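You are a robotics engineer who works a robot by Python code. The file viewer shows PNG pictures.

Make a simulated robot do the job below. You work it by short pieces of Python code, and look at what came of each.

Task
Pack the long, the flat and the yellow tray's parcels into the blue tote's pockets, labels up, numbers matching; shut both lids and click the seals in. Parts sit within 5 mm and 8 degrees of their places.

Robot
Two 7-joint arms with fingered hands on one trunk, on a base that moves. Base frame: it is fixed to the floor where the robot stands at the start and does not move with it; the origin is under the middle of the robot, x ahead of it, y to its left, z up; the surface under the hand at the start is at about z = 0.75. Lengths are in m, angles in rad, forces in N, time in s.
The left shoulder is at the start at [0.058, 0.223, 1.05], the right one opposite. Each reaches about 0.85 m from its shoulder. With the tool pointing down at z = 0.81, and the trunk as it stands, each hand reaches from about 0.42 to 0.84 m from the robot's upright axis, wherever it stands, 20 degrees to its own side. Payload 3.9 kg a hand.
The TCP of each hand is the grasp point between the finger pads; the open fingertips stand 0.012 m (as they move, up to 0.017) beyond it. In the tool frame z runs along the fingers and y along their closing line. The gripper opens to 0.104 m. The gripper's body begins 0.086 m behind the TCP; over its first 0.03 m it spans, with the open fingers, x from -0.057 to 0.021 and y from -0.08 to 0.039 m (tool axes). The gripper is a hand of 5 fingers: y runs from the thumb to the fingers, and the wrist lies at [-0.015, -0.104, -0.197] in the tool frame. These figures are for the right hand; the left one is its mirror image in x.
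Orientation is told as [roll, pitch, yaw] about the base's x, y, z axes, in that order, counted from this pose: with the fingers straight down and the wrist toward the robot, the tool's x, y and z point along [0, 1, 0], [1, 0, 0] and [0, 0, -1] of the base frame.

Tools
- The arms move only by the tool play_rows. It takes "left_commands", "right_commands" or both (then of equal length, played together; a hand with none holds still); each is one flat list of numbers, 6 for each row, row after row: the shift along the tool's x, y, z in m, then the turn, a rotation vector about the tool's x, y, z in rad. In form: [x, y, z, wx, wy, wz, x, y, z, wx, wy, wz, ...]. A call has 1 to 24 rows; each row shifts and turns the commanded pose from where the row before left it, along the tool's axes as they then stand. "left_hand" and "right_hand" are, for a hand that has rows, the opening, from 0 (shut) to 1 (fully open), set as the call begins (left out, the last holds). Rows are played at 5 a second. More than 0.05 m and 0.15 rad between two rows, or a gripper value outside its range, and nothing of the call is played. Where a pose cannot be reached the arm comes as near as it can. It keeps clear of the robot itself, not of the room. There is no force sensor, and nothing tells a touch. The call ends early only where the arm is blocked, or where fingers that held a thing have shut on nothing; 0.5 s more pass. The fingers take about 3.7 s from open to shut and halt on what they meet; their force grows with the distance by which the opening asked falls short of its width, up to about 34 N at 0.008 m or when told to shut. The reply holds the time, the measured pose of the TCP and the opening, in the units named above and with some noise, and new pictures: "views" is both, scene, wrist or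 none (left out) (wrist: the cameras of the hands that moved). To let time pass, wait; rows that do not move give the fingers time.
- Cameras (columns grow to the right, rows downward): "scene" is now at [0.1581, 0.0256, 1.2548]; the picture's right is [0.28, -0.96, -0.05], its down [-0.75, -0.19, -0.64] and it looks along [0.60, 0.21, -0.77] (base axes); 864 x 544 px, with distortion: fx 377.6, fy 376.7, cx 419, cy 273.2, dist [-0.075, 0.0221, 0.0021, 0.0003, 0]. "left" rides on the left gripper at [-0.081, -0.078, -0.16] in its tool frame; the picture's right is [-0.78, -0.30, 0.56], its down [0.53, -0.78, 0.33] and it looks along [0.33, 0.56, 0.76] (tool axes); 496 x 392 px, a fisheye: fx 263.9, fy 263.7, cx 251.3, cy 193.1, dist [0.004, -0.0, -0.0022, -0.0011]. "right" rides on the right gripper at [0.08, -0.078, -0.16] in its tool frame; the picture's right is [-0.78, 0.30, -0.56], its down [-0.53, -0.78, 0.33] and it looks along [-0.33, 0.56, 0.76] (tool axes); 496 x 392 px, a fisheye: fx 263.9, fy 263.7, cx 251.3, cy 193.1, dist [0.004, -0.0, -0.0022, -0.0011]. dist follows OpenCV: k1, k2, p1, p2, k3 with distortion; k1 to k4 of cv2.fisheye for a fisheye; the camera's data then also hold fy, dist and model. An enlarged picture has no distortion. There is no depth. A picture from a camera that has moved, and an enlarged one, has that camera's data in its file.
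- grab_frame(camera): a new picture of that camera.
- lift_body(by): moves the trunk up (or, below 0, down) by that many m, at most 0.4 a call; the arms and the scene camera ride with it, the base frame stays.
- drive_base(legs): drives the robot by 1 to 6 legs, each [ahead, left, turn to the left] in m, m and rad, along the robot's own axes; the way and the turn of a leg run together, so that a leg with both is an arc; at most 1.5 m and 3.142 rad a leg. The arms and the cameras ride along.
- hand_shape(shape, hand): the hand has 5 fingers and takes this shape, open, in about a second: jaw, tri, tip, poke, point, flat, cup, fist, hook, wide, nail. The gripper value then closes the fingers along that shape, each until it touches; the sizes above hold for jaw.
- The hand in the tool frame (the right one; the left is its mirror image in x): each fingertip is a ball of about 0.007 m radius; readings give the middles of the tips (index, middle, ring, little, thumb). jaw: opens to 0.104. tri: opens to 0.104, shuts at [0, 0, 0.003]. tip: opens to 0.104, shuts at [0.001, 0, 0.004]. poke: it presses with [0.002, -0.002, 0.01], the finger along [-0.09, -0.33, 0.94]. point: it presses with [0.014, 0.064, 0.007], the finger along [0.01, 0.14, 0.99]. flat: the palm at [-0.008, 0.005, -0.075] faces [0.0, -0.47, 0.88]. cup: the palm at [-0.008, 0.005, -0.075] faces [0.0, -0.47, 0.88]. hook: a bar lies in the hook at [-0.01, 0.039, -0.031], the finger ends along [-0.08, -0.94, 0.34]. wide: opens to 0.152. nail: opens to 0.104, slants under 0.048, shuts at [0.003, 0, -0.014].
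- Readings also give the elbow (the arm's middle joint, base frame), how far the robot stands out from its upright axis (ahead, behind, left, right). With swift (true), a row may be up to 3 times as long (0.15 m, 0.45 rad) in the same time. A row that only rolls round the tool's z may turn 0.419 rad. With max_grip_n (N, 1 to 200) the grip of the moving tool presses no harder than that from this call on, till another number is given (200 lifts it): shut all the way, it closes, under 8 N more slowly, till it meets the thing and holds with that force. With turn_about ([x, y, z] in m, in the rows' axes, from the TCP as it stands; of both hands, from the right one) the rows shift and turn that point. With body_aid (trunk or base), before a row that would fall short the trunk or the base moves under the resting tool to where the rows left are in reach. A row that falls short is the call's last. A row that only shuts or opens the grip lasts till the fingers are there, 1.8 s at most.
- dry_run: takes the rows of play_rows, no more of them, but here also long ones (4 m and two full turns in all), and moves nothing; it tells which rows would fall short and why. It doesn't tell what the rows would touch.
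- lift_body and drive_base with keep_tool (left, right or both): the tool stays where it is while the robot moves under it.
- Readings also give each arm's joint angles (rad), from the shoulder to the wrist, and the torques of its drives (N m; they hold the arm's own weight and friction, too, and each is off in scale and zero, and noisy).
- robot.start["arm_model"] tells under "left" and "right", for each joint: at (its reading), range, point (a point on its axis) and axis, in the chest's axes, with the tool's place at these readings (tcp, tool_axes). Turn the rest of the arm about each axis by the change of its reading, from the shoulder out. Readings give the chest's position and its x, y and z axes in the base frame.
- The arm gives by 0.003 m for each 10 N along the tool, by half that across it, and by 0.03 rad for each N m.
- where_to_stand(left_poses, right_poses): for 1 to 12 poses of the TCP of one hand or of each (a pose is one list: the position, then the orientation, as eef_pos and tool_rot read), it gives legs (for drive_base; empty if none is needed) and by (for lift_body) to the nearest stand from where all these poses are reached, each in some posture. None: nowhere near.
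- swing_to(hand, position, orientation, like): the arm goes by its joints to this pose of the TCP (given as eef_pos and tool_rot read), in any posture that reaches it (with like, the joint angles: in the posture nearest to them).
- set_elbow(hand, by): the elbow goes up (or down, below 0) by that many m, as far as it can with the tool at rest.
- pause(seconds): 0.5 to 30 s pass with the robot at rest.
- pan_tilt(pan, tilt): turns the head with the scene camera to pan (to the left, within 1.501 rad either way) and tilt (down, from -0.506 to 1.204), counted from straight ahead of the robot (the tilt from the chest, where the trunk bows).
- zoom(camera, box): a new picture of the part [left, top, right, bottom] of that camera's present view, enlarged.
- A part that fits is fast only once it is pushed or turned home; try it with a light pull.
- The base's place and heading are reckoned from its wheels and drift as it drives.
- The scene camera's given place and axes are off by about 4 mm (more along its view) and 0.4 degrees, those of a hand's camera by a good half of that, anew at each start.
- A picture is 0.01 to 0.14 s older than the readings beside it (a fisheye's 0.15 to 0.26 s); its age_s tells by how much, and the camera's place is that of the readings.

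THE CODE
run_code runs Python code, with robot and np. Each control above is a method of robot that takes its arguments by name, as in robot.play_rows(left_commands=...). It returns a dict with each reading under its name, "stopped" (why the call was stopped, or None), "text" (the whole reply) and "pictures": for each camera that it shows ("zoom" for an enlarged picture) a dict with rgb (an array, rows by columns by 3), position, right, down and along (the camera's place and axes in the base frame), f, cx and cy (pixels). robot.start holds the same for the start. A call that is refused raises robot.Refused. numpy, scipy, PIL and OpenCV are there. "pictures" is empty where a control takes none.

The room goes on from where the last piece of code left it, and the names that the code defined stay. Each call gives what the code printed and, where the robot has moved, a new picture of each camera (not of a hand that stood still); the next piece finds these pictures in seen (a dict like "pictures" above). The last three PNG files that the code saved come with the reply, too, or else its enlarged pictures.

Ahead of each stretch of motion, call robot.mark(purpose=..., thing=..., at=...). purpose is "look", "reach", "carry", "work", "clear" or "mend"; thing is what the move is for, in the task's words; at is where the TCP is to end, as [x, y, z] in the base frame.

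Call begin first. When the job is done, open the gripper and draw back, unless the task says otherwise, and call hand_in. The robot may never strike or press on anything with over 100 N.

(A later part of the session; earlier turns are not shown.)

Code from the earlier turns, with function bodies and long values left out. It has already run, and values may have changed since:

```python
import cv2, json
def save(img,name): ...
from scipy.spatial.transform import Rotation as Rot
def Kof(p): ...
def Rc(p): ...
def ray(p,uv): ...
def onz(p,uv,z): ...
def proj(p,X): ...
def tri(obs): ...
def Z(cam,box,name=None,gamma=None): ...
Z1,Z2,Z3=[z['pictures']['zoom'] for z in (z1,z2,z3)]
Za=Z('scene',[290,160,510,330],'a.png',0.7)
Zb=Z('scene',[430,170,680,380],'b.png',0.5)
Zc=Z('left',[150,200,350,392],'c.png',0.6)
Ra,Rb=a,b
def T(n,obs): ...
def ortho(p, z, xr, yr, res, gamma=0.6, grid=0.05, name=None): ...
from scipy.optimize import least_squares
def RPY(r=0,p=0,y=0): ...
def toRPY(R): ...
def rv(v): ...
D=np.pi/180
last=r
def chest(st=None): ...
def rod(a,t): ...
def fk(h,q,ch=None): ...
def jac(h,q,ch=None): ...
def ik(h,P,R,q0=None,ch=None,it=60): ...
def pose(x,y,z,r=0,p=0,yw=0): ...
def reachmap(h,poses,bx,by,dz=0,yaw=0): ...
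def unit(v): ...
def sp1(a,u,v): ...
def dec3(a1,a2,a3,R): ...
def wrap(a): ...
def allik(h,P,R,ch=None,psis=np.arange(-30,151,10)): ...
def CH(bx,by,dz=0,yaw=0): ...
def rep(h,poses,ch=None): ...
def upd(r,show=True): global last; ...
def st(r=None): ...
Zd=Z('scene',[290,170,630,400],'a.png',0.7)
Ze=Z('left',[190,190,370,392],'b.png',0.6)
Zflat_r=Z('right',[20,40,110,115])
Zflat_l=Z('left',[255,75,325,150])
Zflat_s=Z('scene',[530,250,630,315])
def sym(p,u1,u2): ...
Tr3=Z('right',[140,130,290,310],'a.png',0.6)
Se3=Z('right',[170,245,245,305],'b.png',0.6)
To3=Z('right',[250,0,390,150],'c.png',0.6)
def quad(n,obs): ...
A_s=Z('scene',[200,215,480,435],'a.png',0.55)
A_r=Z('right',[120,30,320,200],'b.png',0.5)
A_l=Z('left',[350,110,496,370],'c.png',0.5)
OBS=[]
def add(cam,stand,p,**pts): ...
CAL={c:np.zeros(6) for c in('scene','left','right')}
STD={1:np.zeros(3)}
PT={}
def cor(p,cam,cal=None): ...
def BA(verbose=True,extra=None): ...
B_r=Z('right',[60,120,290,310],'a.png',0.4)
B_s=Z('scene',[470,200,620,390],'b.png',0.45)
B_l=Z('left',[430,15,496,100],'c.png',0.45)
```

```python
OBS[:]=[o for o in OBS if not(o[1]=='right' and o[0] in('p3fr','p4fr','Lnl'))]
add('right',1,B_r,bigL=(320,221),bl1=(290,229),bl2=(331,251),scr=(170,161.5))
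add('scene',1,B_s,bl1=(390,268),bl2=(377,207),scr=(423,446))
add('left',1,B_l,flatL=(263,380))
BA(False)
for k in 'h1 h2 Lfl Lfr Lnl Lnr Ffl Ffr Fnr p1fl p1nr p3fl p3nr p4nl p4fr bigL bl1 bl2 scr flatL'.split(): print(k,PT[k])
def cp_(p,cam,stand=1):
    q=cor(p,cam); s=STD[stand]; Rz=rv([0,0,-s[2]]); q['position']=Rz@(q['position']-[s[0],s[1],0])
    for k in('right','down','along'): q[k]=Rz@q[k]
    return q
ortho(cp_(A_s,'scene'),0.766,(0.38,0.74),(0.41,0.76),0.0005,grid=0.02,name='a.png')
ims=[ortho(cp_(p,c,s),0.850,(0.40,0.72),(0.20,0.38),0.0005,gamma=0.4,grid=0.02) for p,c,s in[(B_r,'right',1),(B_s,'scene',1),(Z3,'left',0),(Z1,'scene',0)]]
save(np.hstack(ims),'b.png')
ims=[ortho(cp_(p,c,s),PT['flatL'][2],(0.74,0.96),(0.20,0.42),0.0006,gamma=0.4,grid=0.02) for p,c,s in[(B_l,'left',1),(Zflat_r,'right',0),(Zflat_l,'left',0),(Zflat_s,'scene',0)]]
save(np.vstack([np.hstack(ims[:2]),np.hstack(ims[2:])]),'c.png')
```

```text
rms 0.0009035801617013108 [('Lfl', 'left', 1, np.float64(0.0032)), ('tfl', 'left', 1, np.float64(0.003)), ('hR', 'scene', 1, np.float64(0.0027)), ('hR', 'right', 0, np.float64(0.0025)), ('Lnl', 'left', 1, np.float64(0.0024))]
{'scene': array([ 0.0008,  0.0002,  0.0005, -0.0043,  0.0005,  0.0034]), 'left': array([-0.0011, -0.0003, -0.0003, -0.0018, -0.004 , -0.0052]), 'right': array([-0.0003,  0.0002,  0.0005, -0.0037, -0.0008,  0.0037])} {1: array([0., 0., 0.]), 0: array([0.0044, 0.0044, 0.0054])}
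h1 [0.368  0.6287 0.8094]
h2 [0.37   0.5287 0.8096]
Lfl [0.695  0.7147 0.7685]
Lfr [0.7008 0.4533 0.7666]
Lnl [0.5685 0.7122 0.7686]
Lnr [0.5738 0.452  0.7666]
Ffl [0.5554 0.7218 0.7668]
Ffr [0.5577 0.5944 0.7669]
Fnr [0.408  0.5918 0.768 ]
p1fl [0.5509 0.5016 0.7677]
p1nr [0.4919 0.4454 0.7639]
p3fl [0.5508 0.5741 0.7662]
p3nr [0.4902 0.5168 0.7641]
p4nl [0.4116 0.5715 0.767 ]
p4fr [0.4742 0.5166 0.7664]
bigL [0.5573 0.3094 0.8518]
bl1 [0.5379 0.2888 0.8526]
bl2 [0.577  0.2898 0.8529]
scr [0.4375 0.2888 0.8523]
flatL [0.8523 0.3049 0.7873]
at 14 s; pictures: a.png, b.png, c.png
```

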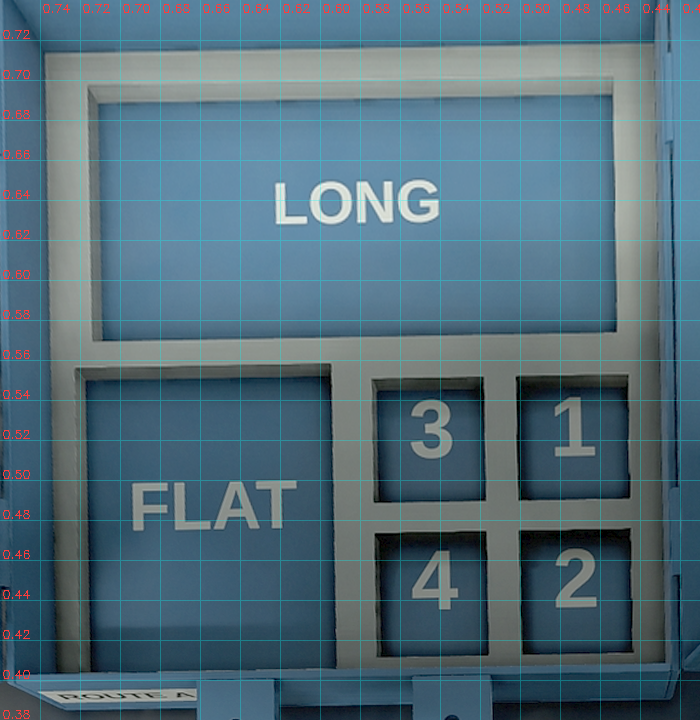

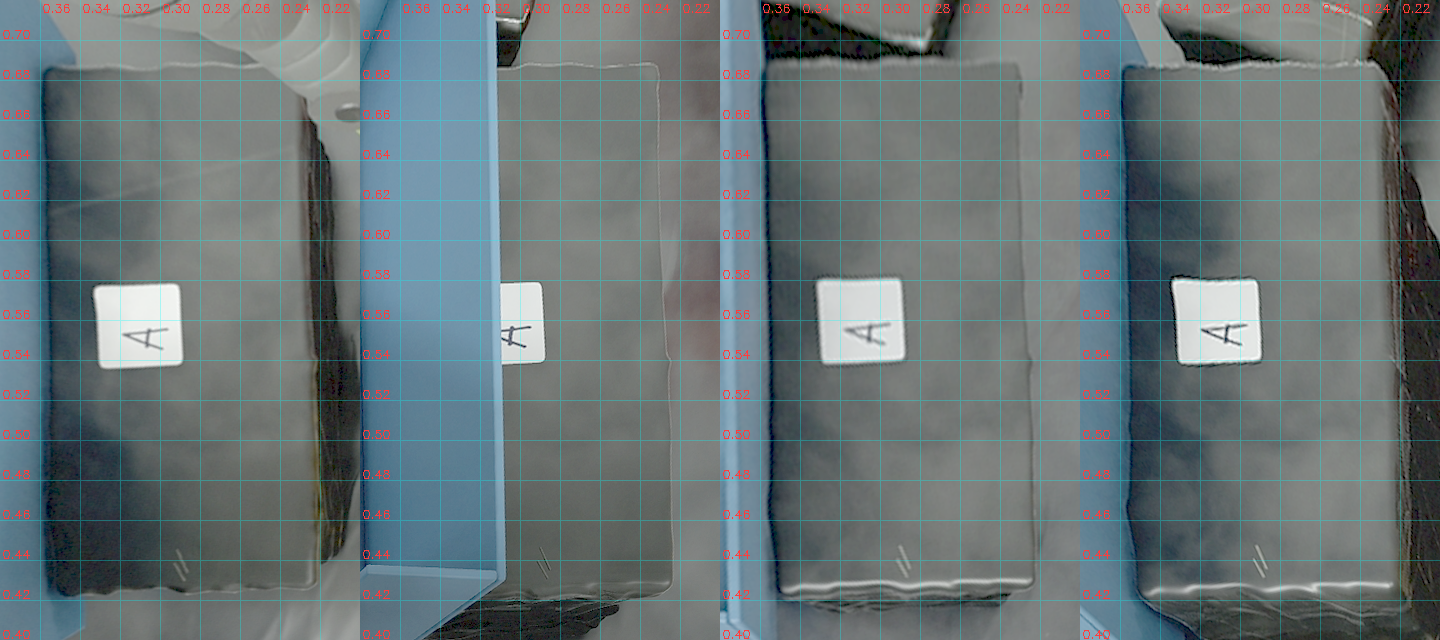

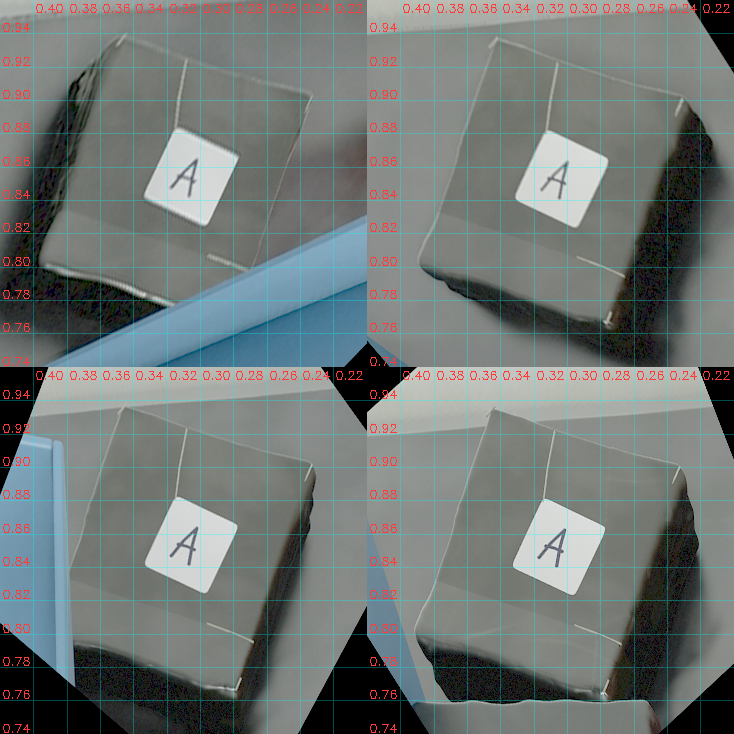

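```python
upd(robot.hand_shape(shape='wide',hand='right')); print(last['right_fingertips'],last['right_joint torques'])
a=Z('scene',[520,40,800,240],'a.png',0.6)
```

```text
t 15.2 stopped None base [0.1711, 0.4591, 0.001] chest [0.1554, 0.4627, 1.1585]
l [0.6203 0.8207 1.0949] [ 0.1  0.1 -0.1] w 0.1039 jaw q [ 1.03  1.05 -0.3   1.98  1.14 -1.83  0.52] E [0.34 0.97 1.08]
r [0.569  0.2202 1.0412] [ 0.   0.  89.8] w 0.1494 wide q [ 1.3   1.08 -0.89  1.83  2.   -1.54 -0.78] E [ 0.36 -0.04  1.11]
[[0.0065, 0.0819, -0.0133], [-0.0103, 0.0809, -0.0114], [-0.0283, 0.081, -0.0149], [-0.0447, 0.0736, -0.032], [0.0016, -0.0829, -0.014]] [7.84, 2.86, 6.84, 0.36, 0.75, 0.53, -0.06]
at 15 s; pictures: scene, right, a.png
```

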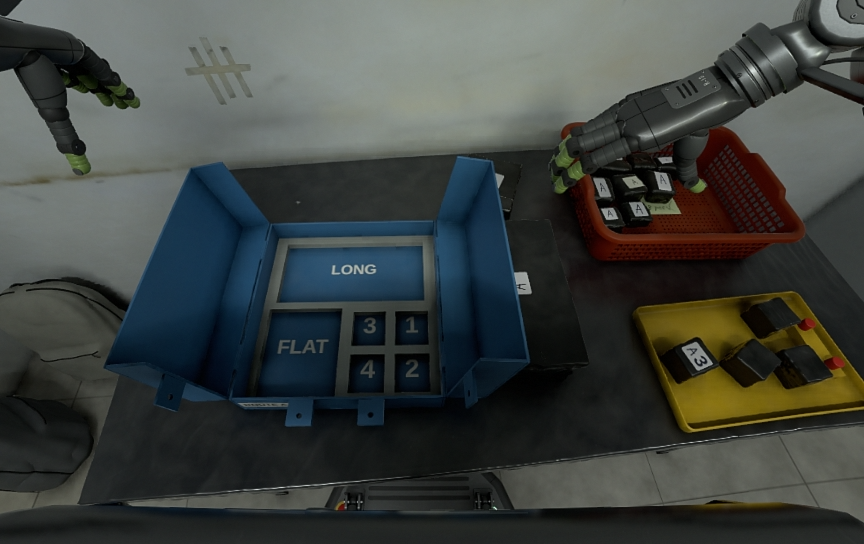

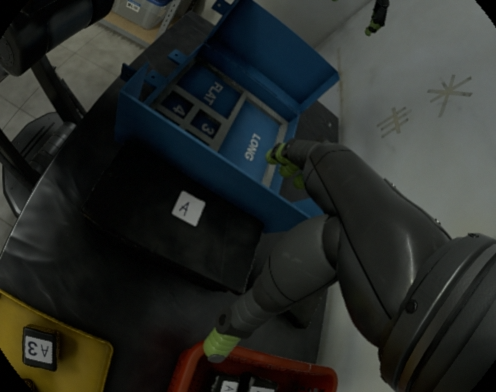

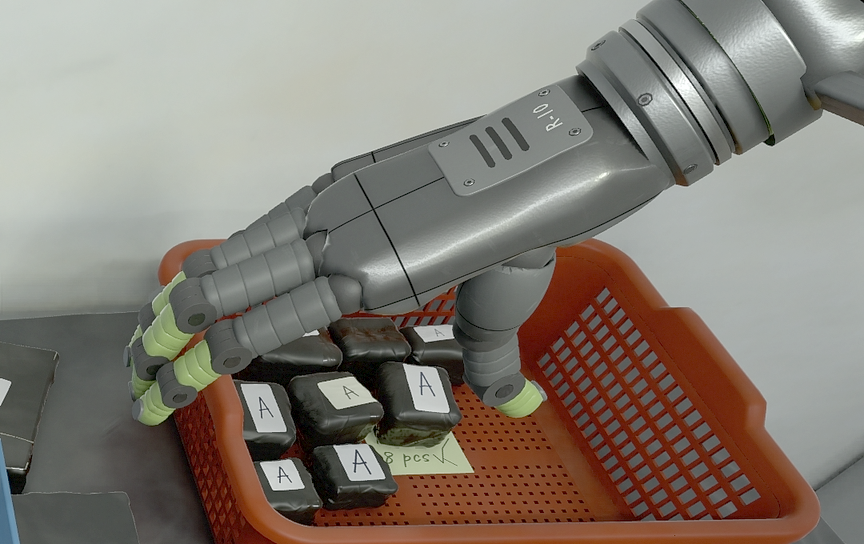

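```python
from scipy.spatial.transform import Slerp
from scipy.ndimage import gaussian_filter1d
def cur(h): return np.array(last[h+'_eef_pos']),RPY(*last[h+'_tool_rot'])
def dense(P0,R0_,wps,v,w,blend=0.6):
    Ps=[np.array(P0)];Rs=[R0_];ts=[0]
    for wp in wps:
        P=np.array(wp[0],float);R=wp[1] if wp[1] is not None else Rs[-1]; vv=wp[2] if len(wp)>2 else v
        dt=max(np.linalg.norm(P-Ps[-1])/vv,Rot.from_matrix(R@Rs[-1].T).magnitude()/w,1e-3); Ps.append(P);Rs.append(R);ts.append(ts[-1]+dt)
    return np.array(ts),np.array(Ps),Rot.from_matrix(Rs)
def sample(ts,Ps,Rs,n,blend=1.0):
    # box-filtered in time: rounds corners, eases in and out
    Tt=ts[-1]; b=min(blend,n-1); sl=Slerp(ts,Rs); out=[]
    for i in range(1,n+1):
        tt=np.clip((i-np.linspace(0,b,9))/(n-b),0,1)*Tt
        out.append((np.array([np.interp(tt,ts,Ps[:,k]).mean() for k in range(3)]),sl(tt).mean().as_matrix()))
    return out
def torows(P,R,seq):
    rows=[]
    for P2,R2 in seq:
        rows.append(np.r_[R.T@(P2-P),Rot.from_matrix(R.T@R2).as_rotvec()]); P,R=P2,R2
    return np.array(rows)
def go(left=None,right=None,lh=None,rh=None,v=0.04,w=0.135,blend=1.5,nmin=1,dry=False,show=True,**kw):
    pl={h:dense(*cur(h),wp,v,w) for h,wp in(('left',left),('right',right)) if wp is not None}
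    Tm=max(p[0][-1] for p in pl.values())
    n=max(nmin,int(np.ceil(Tm+(blend if Tm>0.5 else 0)-1e-6)))
    rows={h:torows(*cur(h),sample(*p,n,blend if Tm>0.5 else 0)) for h,p in pl.items()}
    if dry:
        if n>24: rows={h:torows(*cur(h),sample(*p,24,blend)) for h,p in pl.items()}
        r=robot.dry_run(**{h+'_commands':x.ravel().tolist() for h,x in rows.items()}); print('DRY',n,r['text']); return r
    for i in range(0,n,24):
        a={h+'_commands':x[i:i+24].ravel().tolist() for h,x in rows.items()}
        if lh is not None: a['left_hand']=float(lh)
        if rh is not None: a['right_hand']=float(rh)
        r=upd(robot.play_rows(**a,**kw),False)
        if r['stopped'] or 'short' in r['text']: show=True; break
    if show: st(r)
    return r
def rel(h,d,v=0.02,**kw):
    P,R=cur(h); return go(**{h:[(P+np.array(d),R)]},v=v,**kw)
def grip(h,val,n=1,show=True,**kw):
    r=upd(robot.play_rows(**{h+'_commands':[0.]*6*n,h+'_hand':float(val)},**kw),show)
    if show: print(np.array(r[h+'_fingertips']))
    return r
def tq(h): return np.array(last[h+'_joint torques'])
def force(h,t0):
    J=jac(h,last[h+'_joint angles']); return np.linalg.lstsq(J[:3].T,tq(h)-t0,rcond=None)[0].round(1)
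R91=RPY(0,0,91.3*D)
robot.mark(purpose='reach',thing='long parcel',at=[0.545,0.236,0.845])
go(right=[([0.547,0.228,0.93],R91),([0.545,0.236,0.858],R91,0.025)])
t0=tq('right')
go(right=[([0.545,0.236,0.8445],R91,0.005)]); print(force('right',t0),last['right_fingertips'])
```

```text
t 17.2 stopped None base [0.1711, 0.4591, 0.001] chest [0.1547, 0.4613, 1.1576]
l [0.6201 0.8207 1.0951] [ 0.1  0.1 -0.1] w 0.1039 jaw q [ 1.03  1.05 -0.3   1.98  1.14 -1.83  0.52] E [0.35 0.96 1.08]
r [0.545  0.238  0.8577] [ 0.2  0.2 91.2] w 0.1516 wide q [ 0.93  1.12 -1.04  1.92  1.8  -1.17 -0.99] E [ 0.32 -0.05  1.06]
["right joints allow a turn about the tool's z of: [2.269, -2.618]"]
t 18.8 stopped None base [0.1711, 0.4591, 0.001] chest [0.1545, 0.4613, 1.1576]
l [0.62   0.8208 1.095 ] [ 0.1  0.1 -0.1] w 0.1039 jaw q [ 1.03  1.05 -0.3   1.98  1.14 -1.83  0.52] E [0.35 0.96 1.08]
r [0.5447 0.2358 0.8439] [-0.3 -0.5 91.2] w 0.1518 wide q [ 0.9   1.13 -1.04  1.9   1.79 -1.14 -1.03] E [ 0.32 -0.05  1.06]
["right joints allow a turn about the tool's z of: [2.269, -2.618]"]
[-0.4 -0.1 -0.6] [[0.0061, 0.0823, -0.0131], [-0.0101, 0.0834, -0.0144], [-0.0276, 0.0834, -0.0168], [-0.0463, 0.0776, -0.0376], [-0.0002, -0.0842, -0.0146]]
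at 19 s; pictures: scene, right
```

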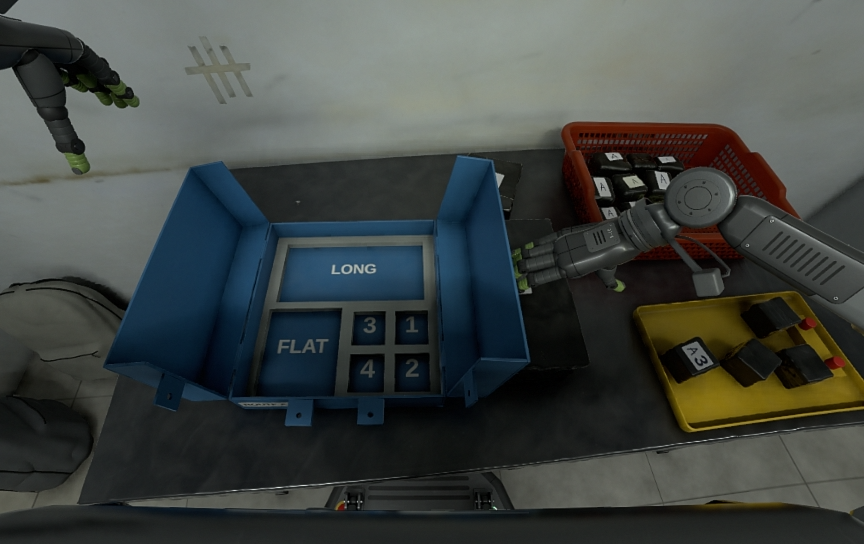

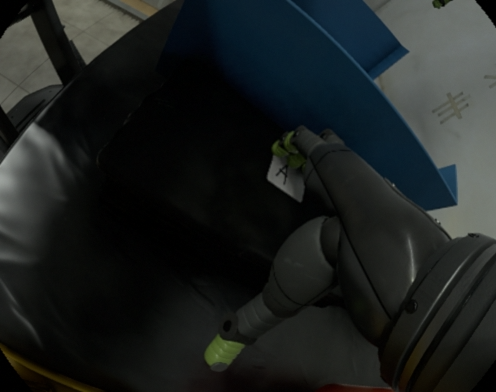

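```python
t1=tq('right')
rel('right',[0,0,-0.004],v=0.004); print(force('right',t0),force('right',t1),t0,t1,tq('right'),last['right_fingertips'])
a=Z('right',[220,90,370,220],'a.png',0.45)
```

```text
t 19.5 stopped None base [0.1711, 0.4591, 0.001] chest [0.1542, 0.4613, 1.1576]
l [0.6191 0.8196 1.0946] [ 0.1  0.1 -0.1] w 0.1039 jaw q [ 1.03  1.05 -0.3   1.98  1.14 -1.83  0.52] E [0.35 0.96 1.08]
r [0.5452 0.2348 0.8432] [-0.5 -0.9 91.2] w 0.1518 wide q [ 0.89  1.13 -1.04  1.9   1.8  -1.13 -1.04] E [ 0.31 -0.05  1.06]
["right joints allow a turn about the tool's z of: [2.269, -2.618]"]
[-0.9 -0.  -4.4] [-0.5  0.1 -3.7] [ 6.78  5.04  6.9   1.36  0.81  0.41 -0.09] [ 6.75  5.07  6.25  1.5   0.51  0.24 -0.06] [ 5.37  5.07  4.86  1.4  -0.12  0.04  0.03] [[0.0061, 0.0823, -0.0131], [-0.0101, 0.0834, -0.0144], [-0.0276, 0.0834, -0.0168], [-0.0463, 0.0776, -0.0376], [-0.0002, -0.0842, -0.0146]]
at 20 s; pictures: scene, a.png
```

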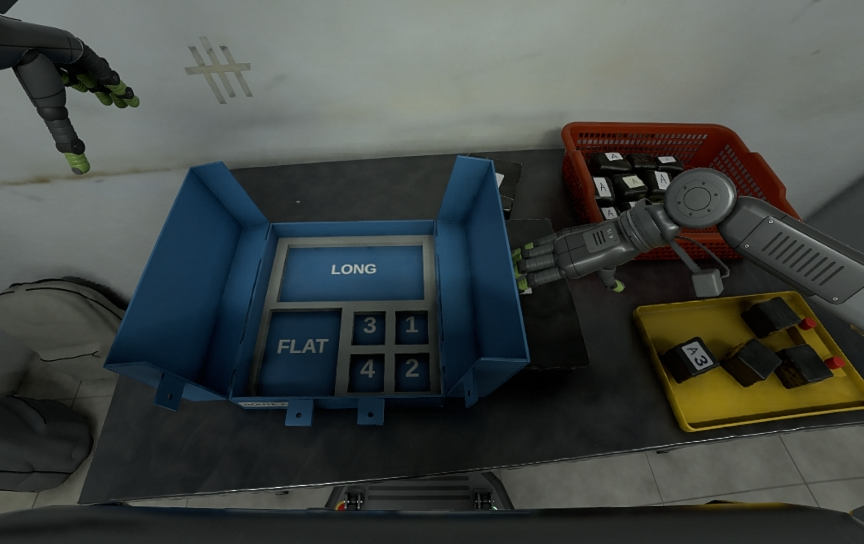

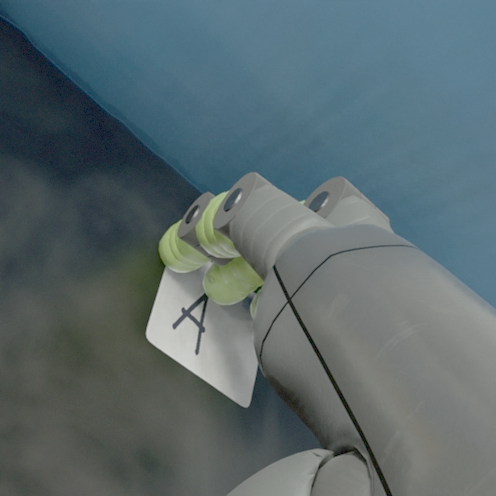

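```python
robot.mark(purpose='work',thing='long parcel',at=[0.545,0.19,0.842])
P,R=cur('right')
go(right=[(P+[0,-0.002,-0.003],R,0.004),(P+[0,-0.046,-0.003],R,0.008)]); print(force('right',t0),last['right_fingertips'])
p=cp_(robot.grab_frame(camera='right')['pictures']['right'],'right')
a=cp_(Z('right',[50,0,440,330]),'right'); b=cp_(Z('scene',[490,200,660,390]),'scene')
save(np.hstack([ortho(q,0.851,(0.40,0.72),(0.15,0.38),0.0005,gamma=0.4,grid=0.02) for q in(a,b)]),'a.png')
```

```text
t 21.5 stopped None base [0.1711, 0.4591, 0.001] chest [0.1533, 0.462, 1.1572]
l [0.6193 0.8206 1.0942] [ 0.  -0.1 -0.1] w 0.1039 jaw q [ 1.03  1.05 -0.3   1.98  1.14 -1.83  0.52] E [0.35 0.96 1.08]
r [0.5452 0.1919 0.8433] [-0.6 -1.7 91.3] w 0.1513 wide q [ 0.85  1.2  -1.    1.82  1.9  -1.16 -1.2 ] E [ 0.3  -0.06  1.07]
["right joints allow a turn about the tool's z of: [3.316, -2.443]"]
[-3.2 -6.6 -5.8] [[0.0063, 0.0827, -0.0139], [-0.0101, 0.0834, -0.0144], [-0.0276, 0.0834, -0.0168], [-0.0463, 0.0776, -0.0376], [-0.0002, -0.0842, -0.0146]]
at 22 s; pictures: scene, right, a.png
```

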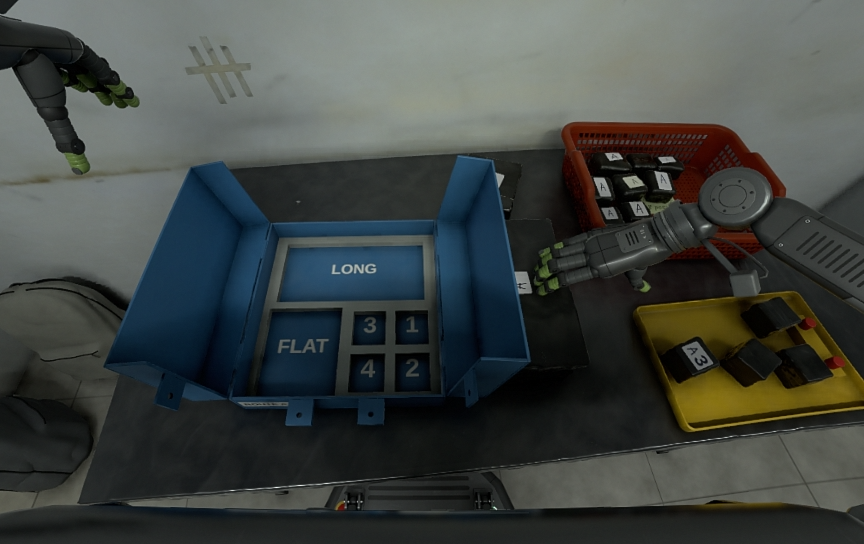

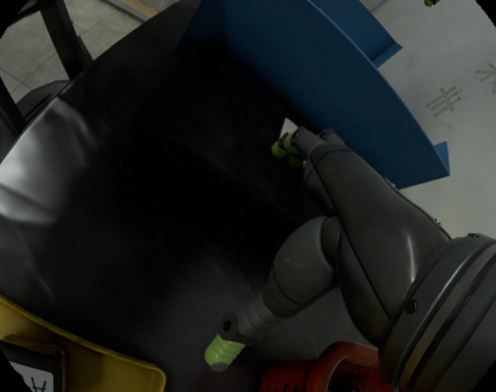

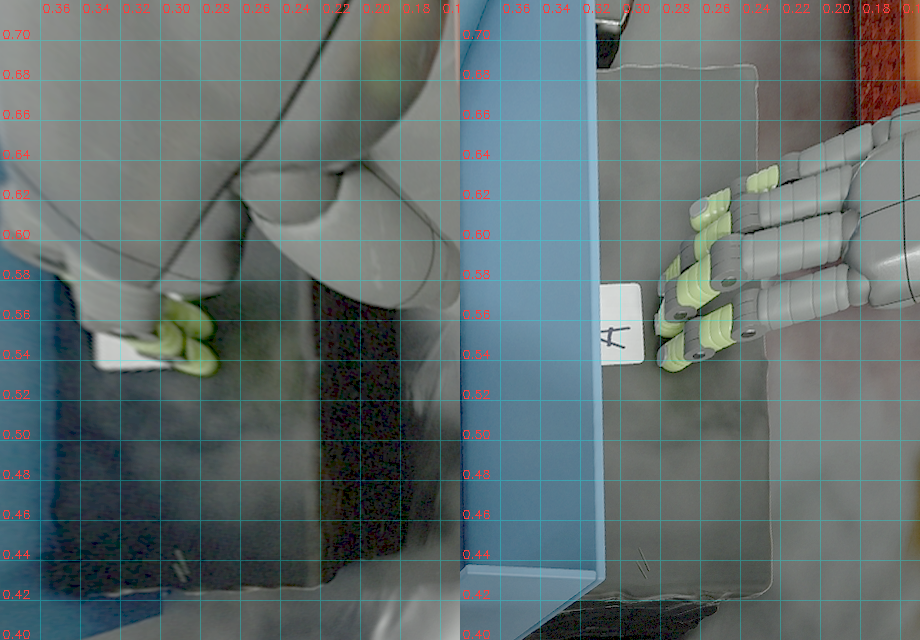

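```python
Rp=rv([0,8*D,0])@rv([15*D,0,0])@RPY(0,0,92*D)
ti=np.array([0.006,0.032,0.004])
tgt=np.array([0.703,0.336,0.872])-Rp@ti
robot.mark(purpose='reach',thing='long parcel',at=(tgt-[0,0,0.04]).tolist())
P,R=cur('right')
go(right=[(P+[0,0,0.03],R,0.02),([0.62,0.25,0.89],Rp),(tgt+[0,0,0.008],Rp)],rh=0.33,v=0.03)
print(last['right_fingertips'])
def tips(h):
    P,R=cur(h); return P+np.array(last[h+'_fingertips'])@R.T
print(tips('right'))
```

```text
t 24.0 stopped None base [0.1712, 0.4591, 0.001] chest [0.1562, 0.4618, 1.1593]
l [0.6195 0.8204 1.095 ] [ 0.   0.1 -0.1] w 0.1039 jaw q [ 1.03  1.05 -0.3   1.98  1.14 -1.83  0.52] E [0.35 0.97 1.08]
r [0.7092 0.3018 0.8639] [  8.4 -13.5  89.9] w 0.0485 wide q [ 1.16  0.55 -1.01  0.96  1.96 -1.45 -1.29] E [0.45 0.09 1.04]
["right joints allow a turn about the tool's z of: [4.014, -0.524]"]
[[0.0068, 0.0309, 0.0043], [-0.0109, 0.0304, 0.0039], [-0.0269, 0.0338, -0.0009], [-0.0424, 0.035, -0.0119], [0.0004, -0.0337, 0.0037]]
[[0.7019 0.3326 0.8679]
 [0.7195 0.3326 0.8657]
 [0.736  0.3353 0.8688]
 [0.7529 0.3345 0.8775]
 [0.7082 0.2699 0.8525]]
at 24 s; pictures: scene, right
```

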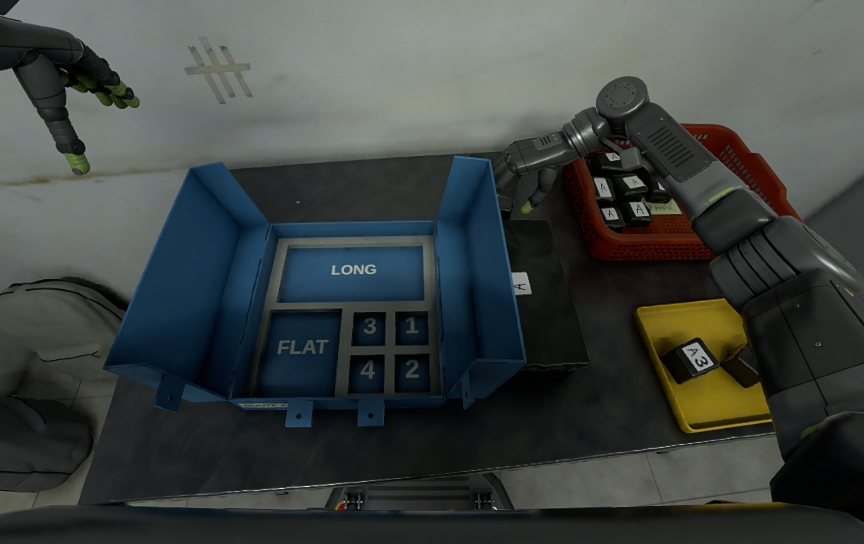

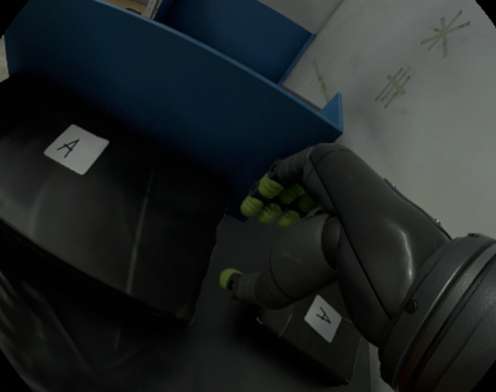

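```python
a=cp_(Z('right',[180,60,380,310],'a.png',0.45),'right')
b=cp_(Z('scene',[200,215,540,435],'b.png',0.55),'scene')
print(proj(b,[PT['h1'],PT['h2'],PT['hR'],PT['Rnt']]))
c=Z('left',[440,0,496,110],'c.png',0.5)
```

```text
[[263.6142 491.3021]
 [438.362  487.0737]
 [682.8715 435.6256]
 [703.5467 352.2035]]
at 24 s; pictures: a.png, b.png, c.png
```

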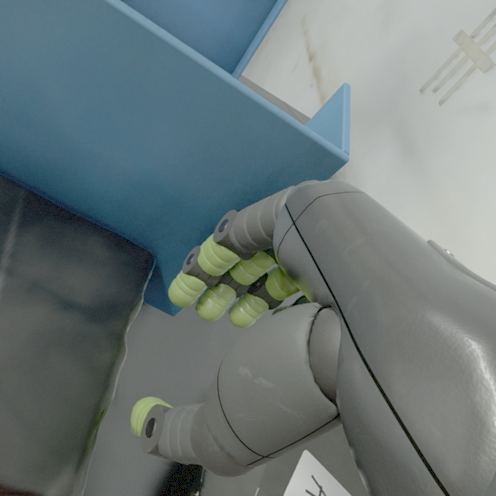

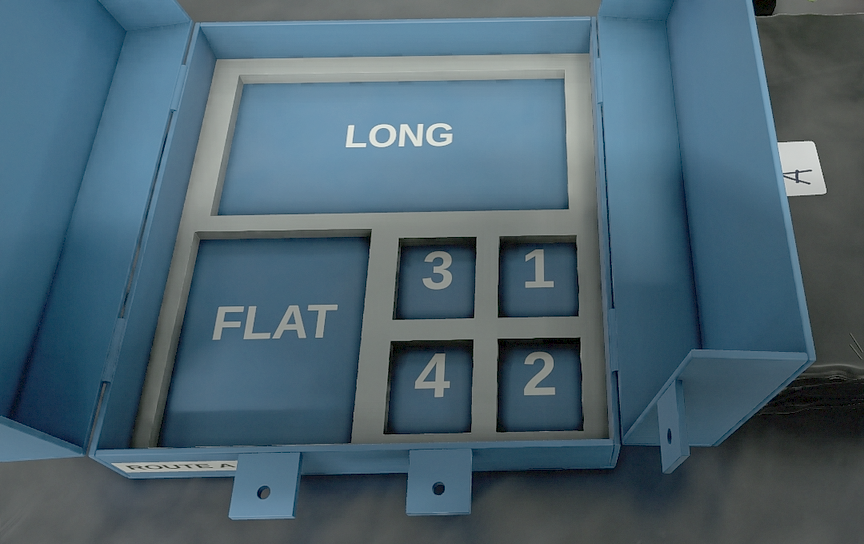

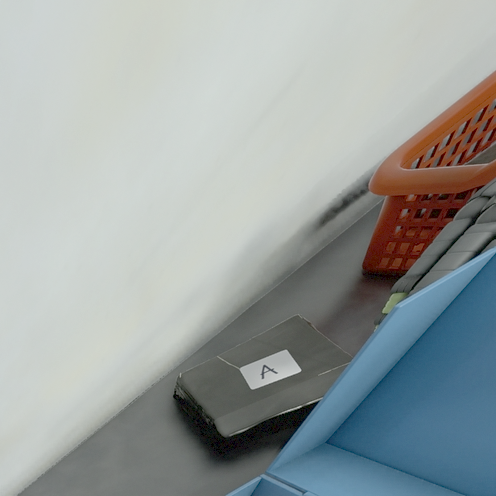

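```python
P,R=cur('right')
robot.mark(purpose='work',thing='long parcel',at=(P+[-0.08,-0.055,-0.032]).tolist())
t0=tq('right')
go(right=[(P+[0,0,-0.032],R,0.015),(P+[-0.012,0,-0.032],R,0.008),(P+[-0.05,-0.028,-0.032],R,0.01)]); print(force('right',t0)); print(tips('right'))
def longview(z=0.851,xr=(0.32,0.72),yr=(0.13,0.40)):
    a=cp_(robot.grab_frame(camera='right')['pictures']['right'],'right'); b=cp_(Z('scene',[480,200,700,470]),'scene')
    save(np.hstack([ortho(q,z,xr,yr,0.0006,gamma=0.4,grid=0.02) for q in(a,b)]),'a.png')
longview()
```

```text
t 26.3 stopped None base [0.1711, 0.4591, 0.001] chest [0.155, 0.4624, 1.1597]
l [0.6196 0.8205 1.0948] [ 0.   0.1 -0.1] w 0.1039 jaw q [ 1.03  1.05 -0.3   1.98  1.14 -1.83  0.52] E [0.35 0.97 1.08]
r [0.66   0.2747 0.8332] [  8.1 -13.3  89.7] w 0.0501 wide q [ 1.02  0.71 -1.    1.19  1.99 -1.37 -1.28] E [0.41 0.04 1.02]
["right joints allow a turn about the tool's z of: [4.014, -1.745]"]
[-1.7 -2.8 -0.4]
[[0.6536 0.3064 0.8372]
 [0.6711 0.3077 0.8355]
 [0.687  0.3081 0.8382]
 [0.7038 0.3072 0.8469]
 [0.6589 0.2427 0.8219]]
at 26 s; pictures: scene, right, a.png
```

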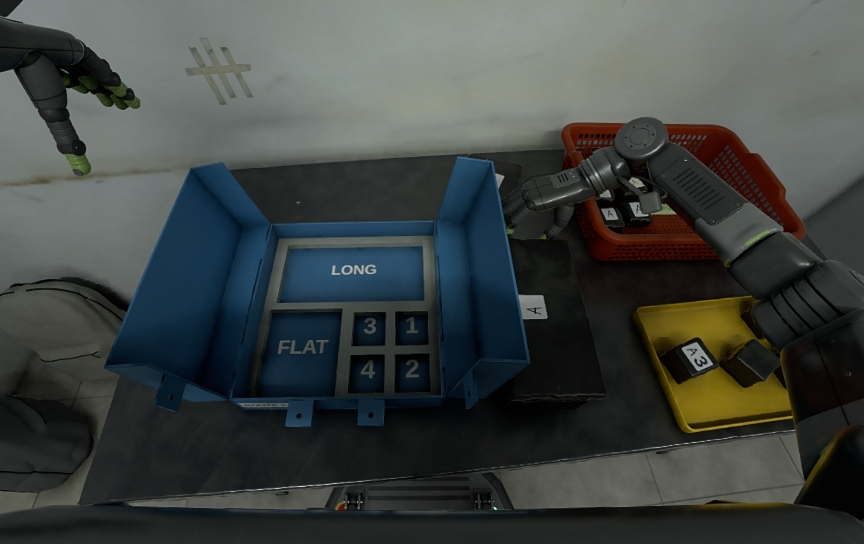

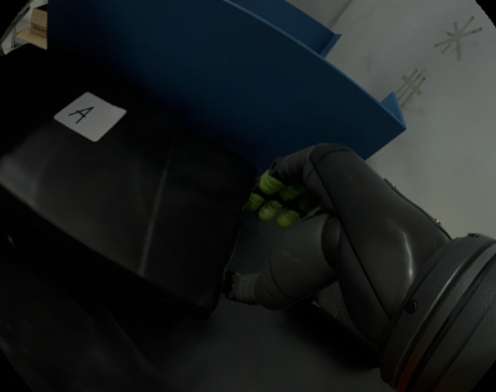

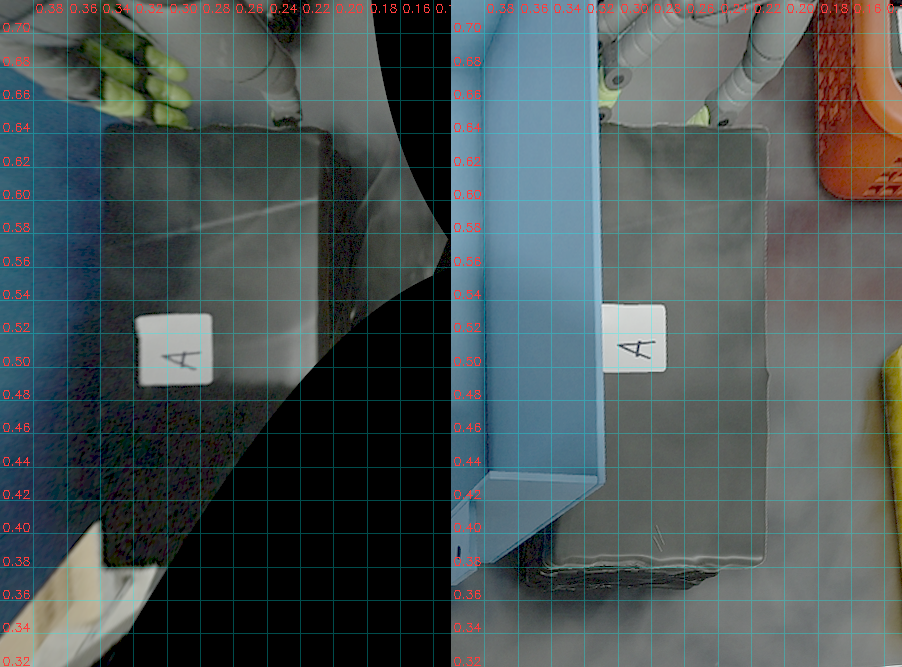

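```python
P,R=cur('right')
go(right=[(P+[-0.03,-0.024,0],R,0.01)],show=False)
robot.mark(purpose='reach',thing='long parcel',at=[0.48,0.26,0.82])
P,R=cur('right')
go(right=[(P+[0.006,0,0.006],R,0.015),(P+[0.006,-0.005,0.05],R,0.03)],show=False)
go(right=[([0.56,0.245,0.89],RPY(0,0,89*D)),([0.482,0.252,0.875],RPY(0,0,88*D))],rh=1,v=0.022)
print(tips('right'))
longview()
```

```text
t 31.3 stopped None base [0.1711, 0.4591, 0.001] chest [0.1542, 0.4613, 1.1579]
l [0.62   0.821  1.0947] [ 0.1  0.1 -0.1] w 0.1039 jaw q [ 1.03  1.05 -0.3   1.98  1.14 -1.83  0.52] E [0.35 0.96 1.08]
r [0.4798 0.2505 0.8736] [-0.2 -0.1 87.9] w 0.1518 wide q [ 0.87  1.28 -1.03  2.2   1.75 -1.04 -0.81] E [ 0.28 -0.07  1.09]
["right joints allow a turn about the tool's z of: [0.873, -3.142]"]
[[0.4765 0.3328 0.8869]
 [0.4936 0.3333 0.8881]
 [0.5108 0.3332 0.8898]
 [0.5279 0.3272 0.912 ]
 [0.4754 0.1665 0.8895]]
at 31 s; pictures: scene, right, a.png
```

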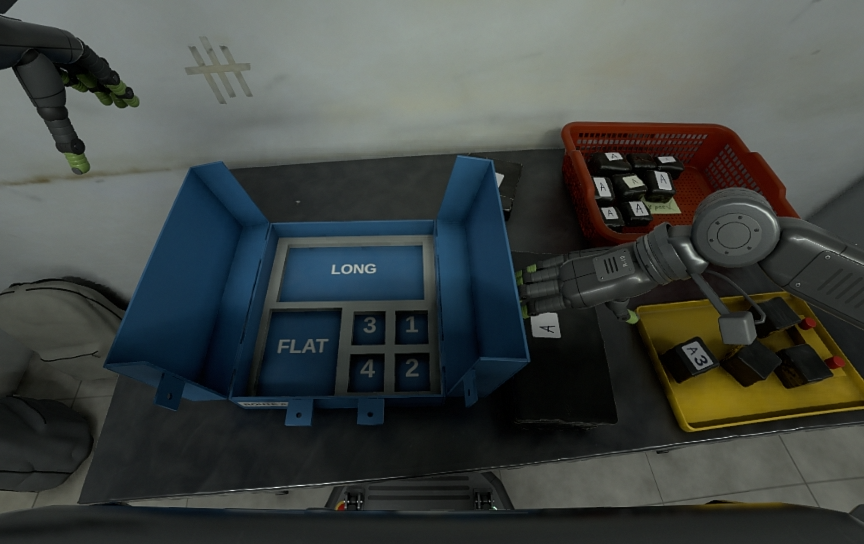

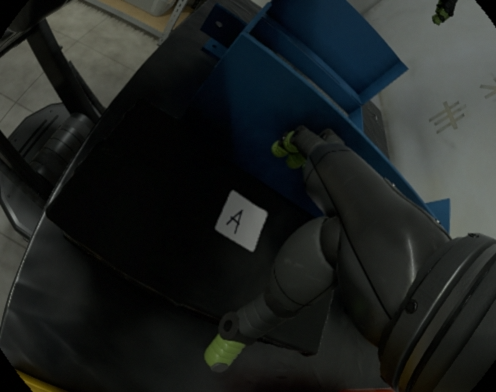

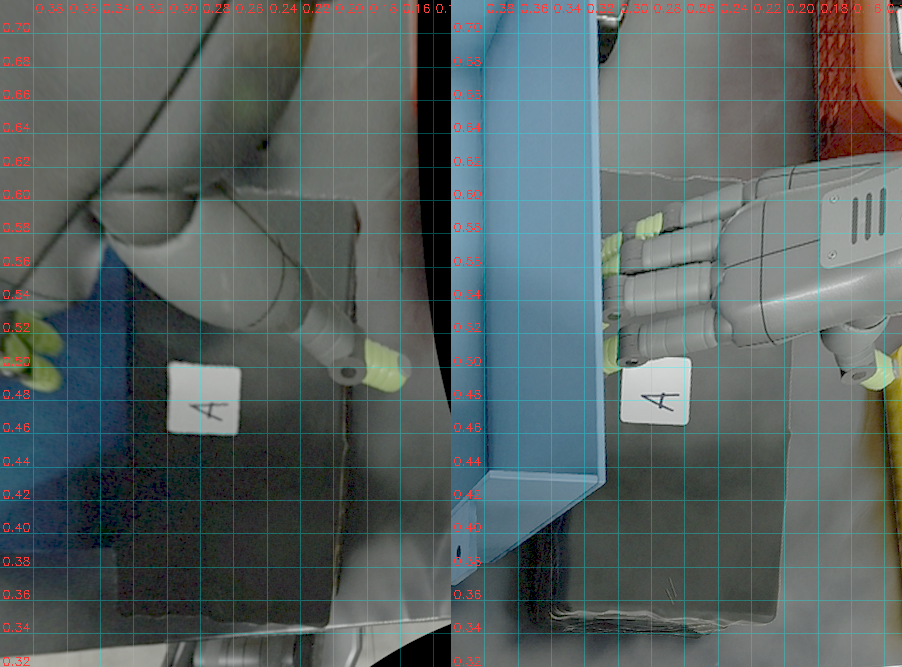

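```python
def over(p,pts=(),polys=(),gamma=0.5,rad=0.007):
    im=(255*(p['rgb']/255.)**gamma).astype(np.uint8).copy()
    for X in pts:
        u=proj(p,X)[0]; dd=(np.array(X)-p['position'])@p['along']
        cv2.circle(im,(int(u[0]*8),int(u[1]*8)),int(8*p['f']*rad/dd),(255,0,0),1,cv2.LINE_AA,3)
    for pl in polys:
        pl=np.array(pl); pl=np.vstack([np.linspace(pl[i],pl[(i+1)%len(pl)],8) for i in range(len(pl))])
        cv2.polylines(im,[np.round(proj(p,pl)*8).astype(np.int32)],True,(255,255,0),1,cv2.LINE_AA,3)
    return im
def G(cam): return robot.grab_frame(camera=cam)['pictures'][cam]
SZ={'scene':(864,544),'left':(496,392),'right':(496,392)}
def Zat(cam,X,m=15):
    u=proj(G(cam),X); lo=u.min(0)-m; hi=u.max(0)+m
    return Z(cam,[max(0,lo[0]),max(0,lo[1]),min(SZ[cam][0],hi[0]),min(SZ[cam][1],hi[1])])
C_s=Z('scene',[505,255,650,345]); save(over(cor(C_s,'scene'),tips('right')),'a.png')
C_r=Z('right',[170,120,330,380]); save(over(cor(C_r,'right'),tips('right')),'b.png')
g=G('right'); print({k:v for k,v in g.items() if k!='rgb'}); print({k:v for k,v in C_r.items() if k!='rgb'})
save(np.hstack([ortho(q,0.852,(0.44,0.53),(0.23,0.32),0.0002,gamma=0.6,grid=0.01) for q in(cor(g,'right'),cor(C_r,'right'),cor(C_s,'scene'))]),'c.png')
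```

```text
{'position': array([0.3961, 0.1764, 1.0338]), 'right': array([0.786 , 0.2678, 0.5571]), 'down': array([ 0.5082, -0.793 , -0.3359]), 'along': array([ 0.3518,  0.5472, -0.7594]), 'f': 263.9, 'cx': 251.3, 'cy': 193.1, 'fy': 263.7, 'dist': array([ 0.004 , -0.    , -0.0022, -0.0011]), 'model': 'fisheye', 'age_s': 0.247}
{'position': array([0.3961, 0.1764, 1.0338]), 'right': array([0.786 , 0.2678, 0.5571]), 'down': array([ 0.5082, -0.793 , -0.3359]), 'along': array([ 0.3518,  0.5472, -0.7594]), 'f': 418.2, 'cx': 250.6, 'cy': 122.8, 'age_s': 0.247}
at 31 s; pictures: a.png, b.png, c.png
```

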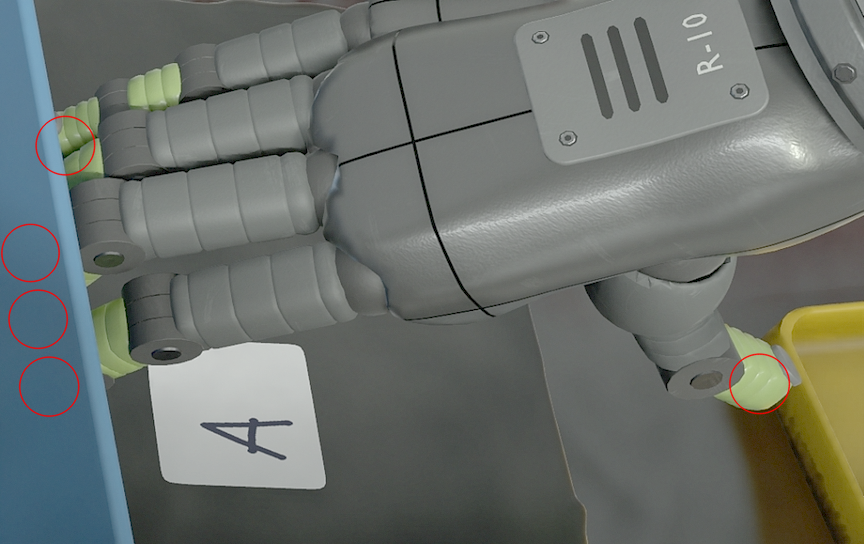

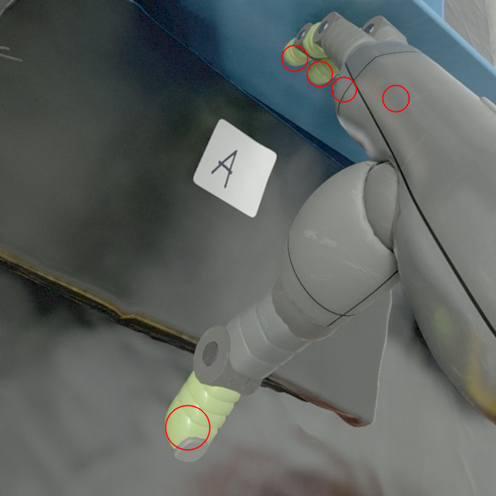

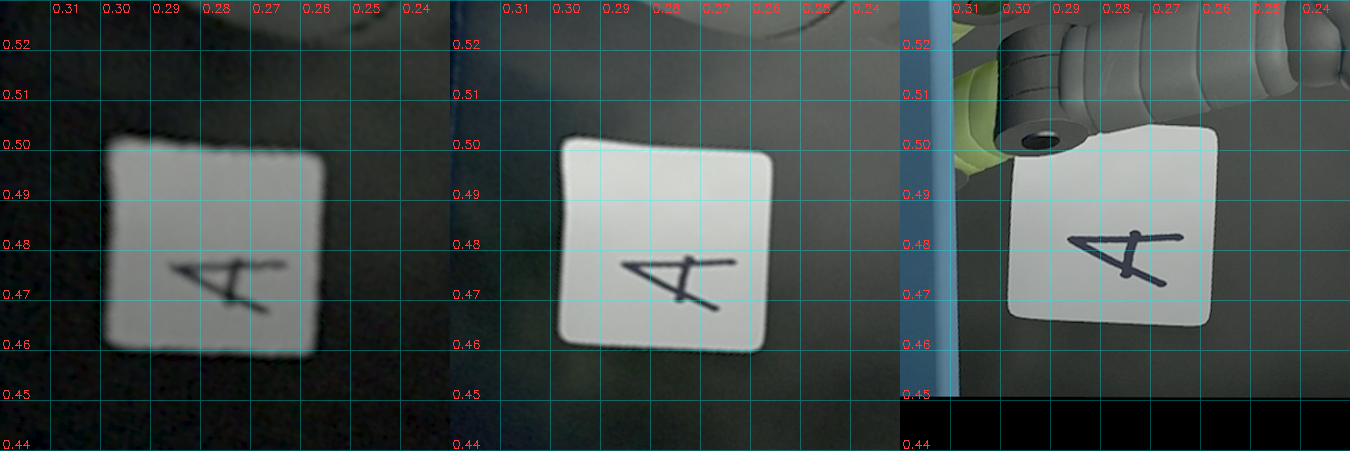

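```python
cs=cor(C_s,'scene'); cs['position']=cs['position']+[-0.005,0,0]; cr=cor(C_r,'right'); P,R=cur('right')
for n,u1,u2 in[('thumb IP disc',(706,381),(210,354)),('index PIP disc',(166,354),(327,26)),('thumb nail',(790,368),(191,450)),('thumb MCP',(675,305),(300,275))]:
    X,e=tri([(cs,u1),(cr,u2)]); print(n,R.T@(X-P),e)
```

```text
thumb IP disc [ 0.0111 -0.0642 -0.0301] [0.0016 0.0016]
index PIP disc [ 0.0193  0.0656 -0.0536] [0.0023 0.0023]
thumb nail [ 0.0042 -0.0882 -0.0241] [0.0017 0.0017]
thumb MCP [ 0.0109 -0.0414 -0.0654] [0.0013 0.0013]
at 31 s; pictures: none, as the robot has not moved
```

```python
Rg=RPY(0,0,86.4*D)@rv([4*D,0,0]); print(Rg@[0,0.07,0])
go(right=[([0.4745,0.256,0.86],Rg,0.015),([0.4745,0.256,0.834],Rg,0.012)],show=False)
grip('right',0.70,n=2); print(tips('right'))
D_r=Z('right',[120,100,380,385]); save(over(cor(D_r,'right'),tips('right')),'a.png')
D_s=Z('scene',[505,255,650,345],'b.png',0.5)
```

```text
[ 0.0044  0.0697 -0.0049]
t 33.9 stopped None base [0.1711, 0.4591, -0.001] chest [0.154, 0.4612, 1.158]
l [0.6198 0.8209 1.0948] [ 0.1  0.1 -0.1] w 0.1039 jaw q [ 1.03  1.05 -0.3   1.98  1.14 -1.83  0.52] E [0.35 0.96 1.08]
r [0.4755 0.2568 0.8378] [ 0.1  4.  86.7] w 0.1252 wide q [ 0.83  1.23 -1.09  2.2   1.57 -1.03 -0.7 ] E [ 0.29 -0.06  1.07]
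["right joints allow a turn about the tool's z of: [0.873, -3.316]"]
[[ 0.0075  0.0722 -0.0051]
 [-0.0116  0.0683 -0.002 ]
 [-0.0268  0.0699 -0.0044]
 [-0.0433  0.0619 -0.0229]
 [ 0.0015 -0.0726 -0.0056]]
[[0.4721 0.3295 0.8378]
 [0.491  0.3243 0.835 ]
 [0.5062 0.3252 0.8373]
 [0.5223 0.3176 0.8563]
 [0.4699 0.185  0.8485]]
at 34 s; pictures: scene, right, a.png, b.png
```

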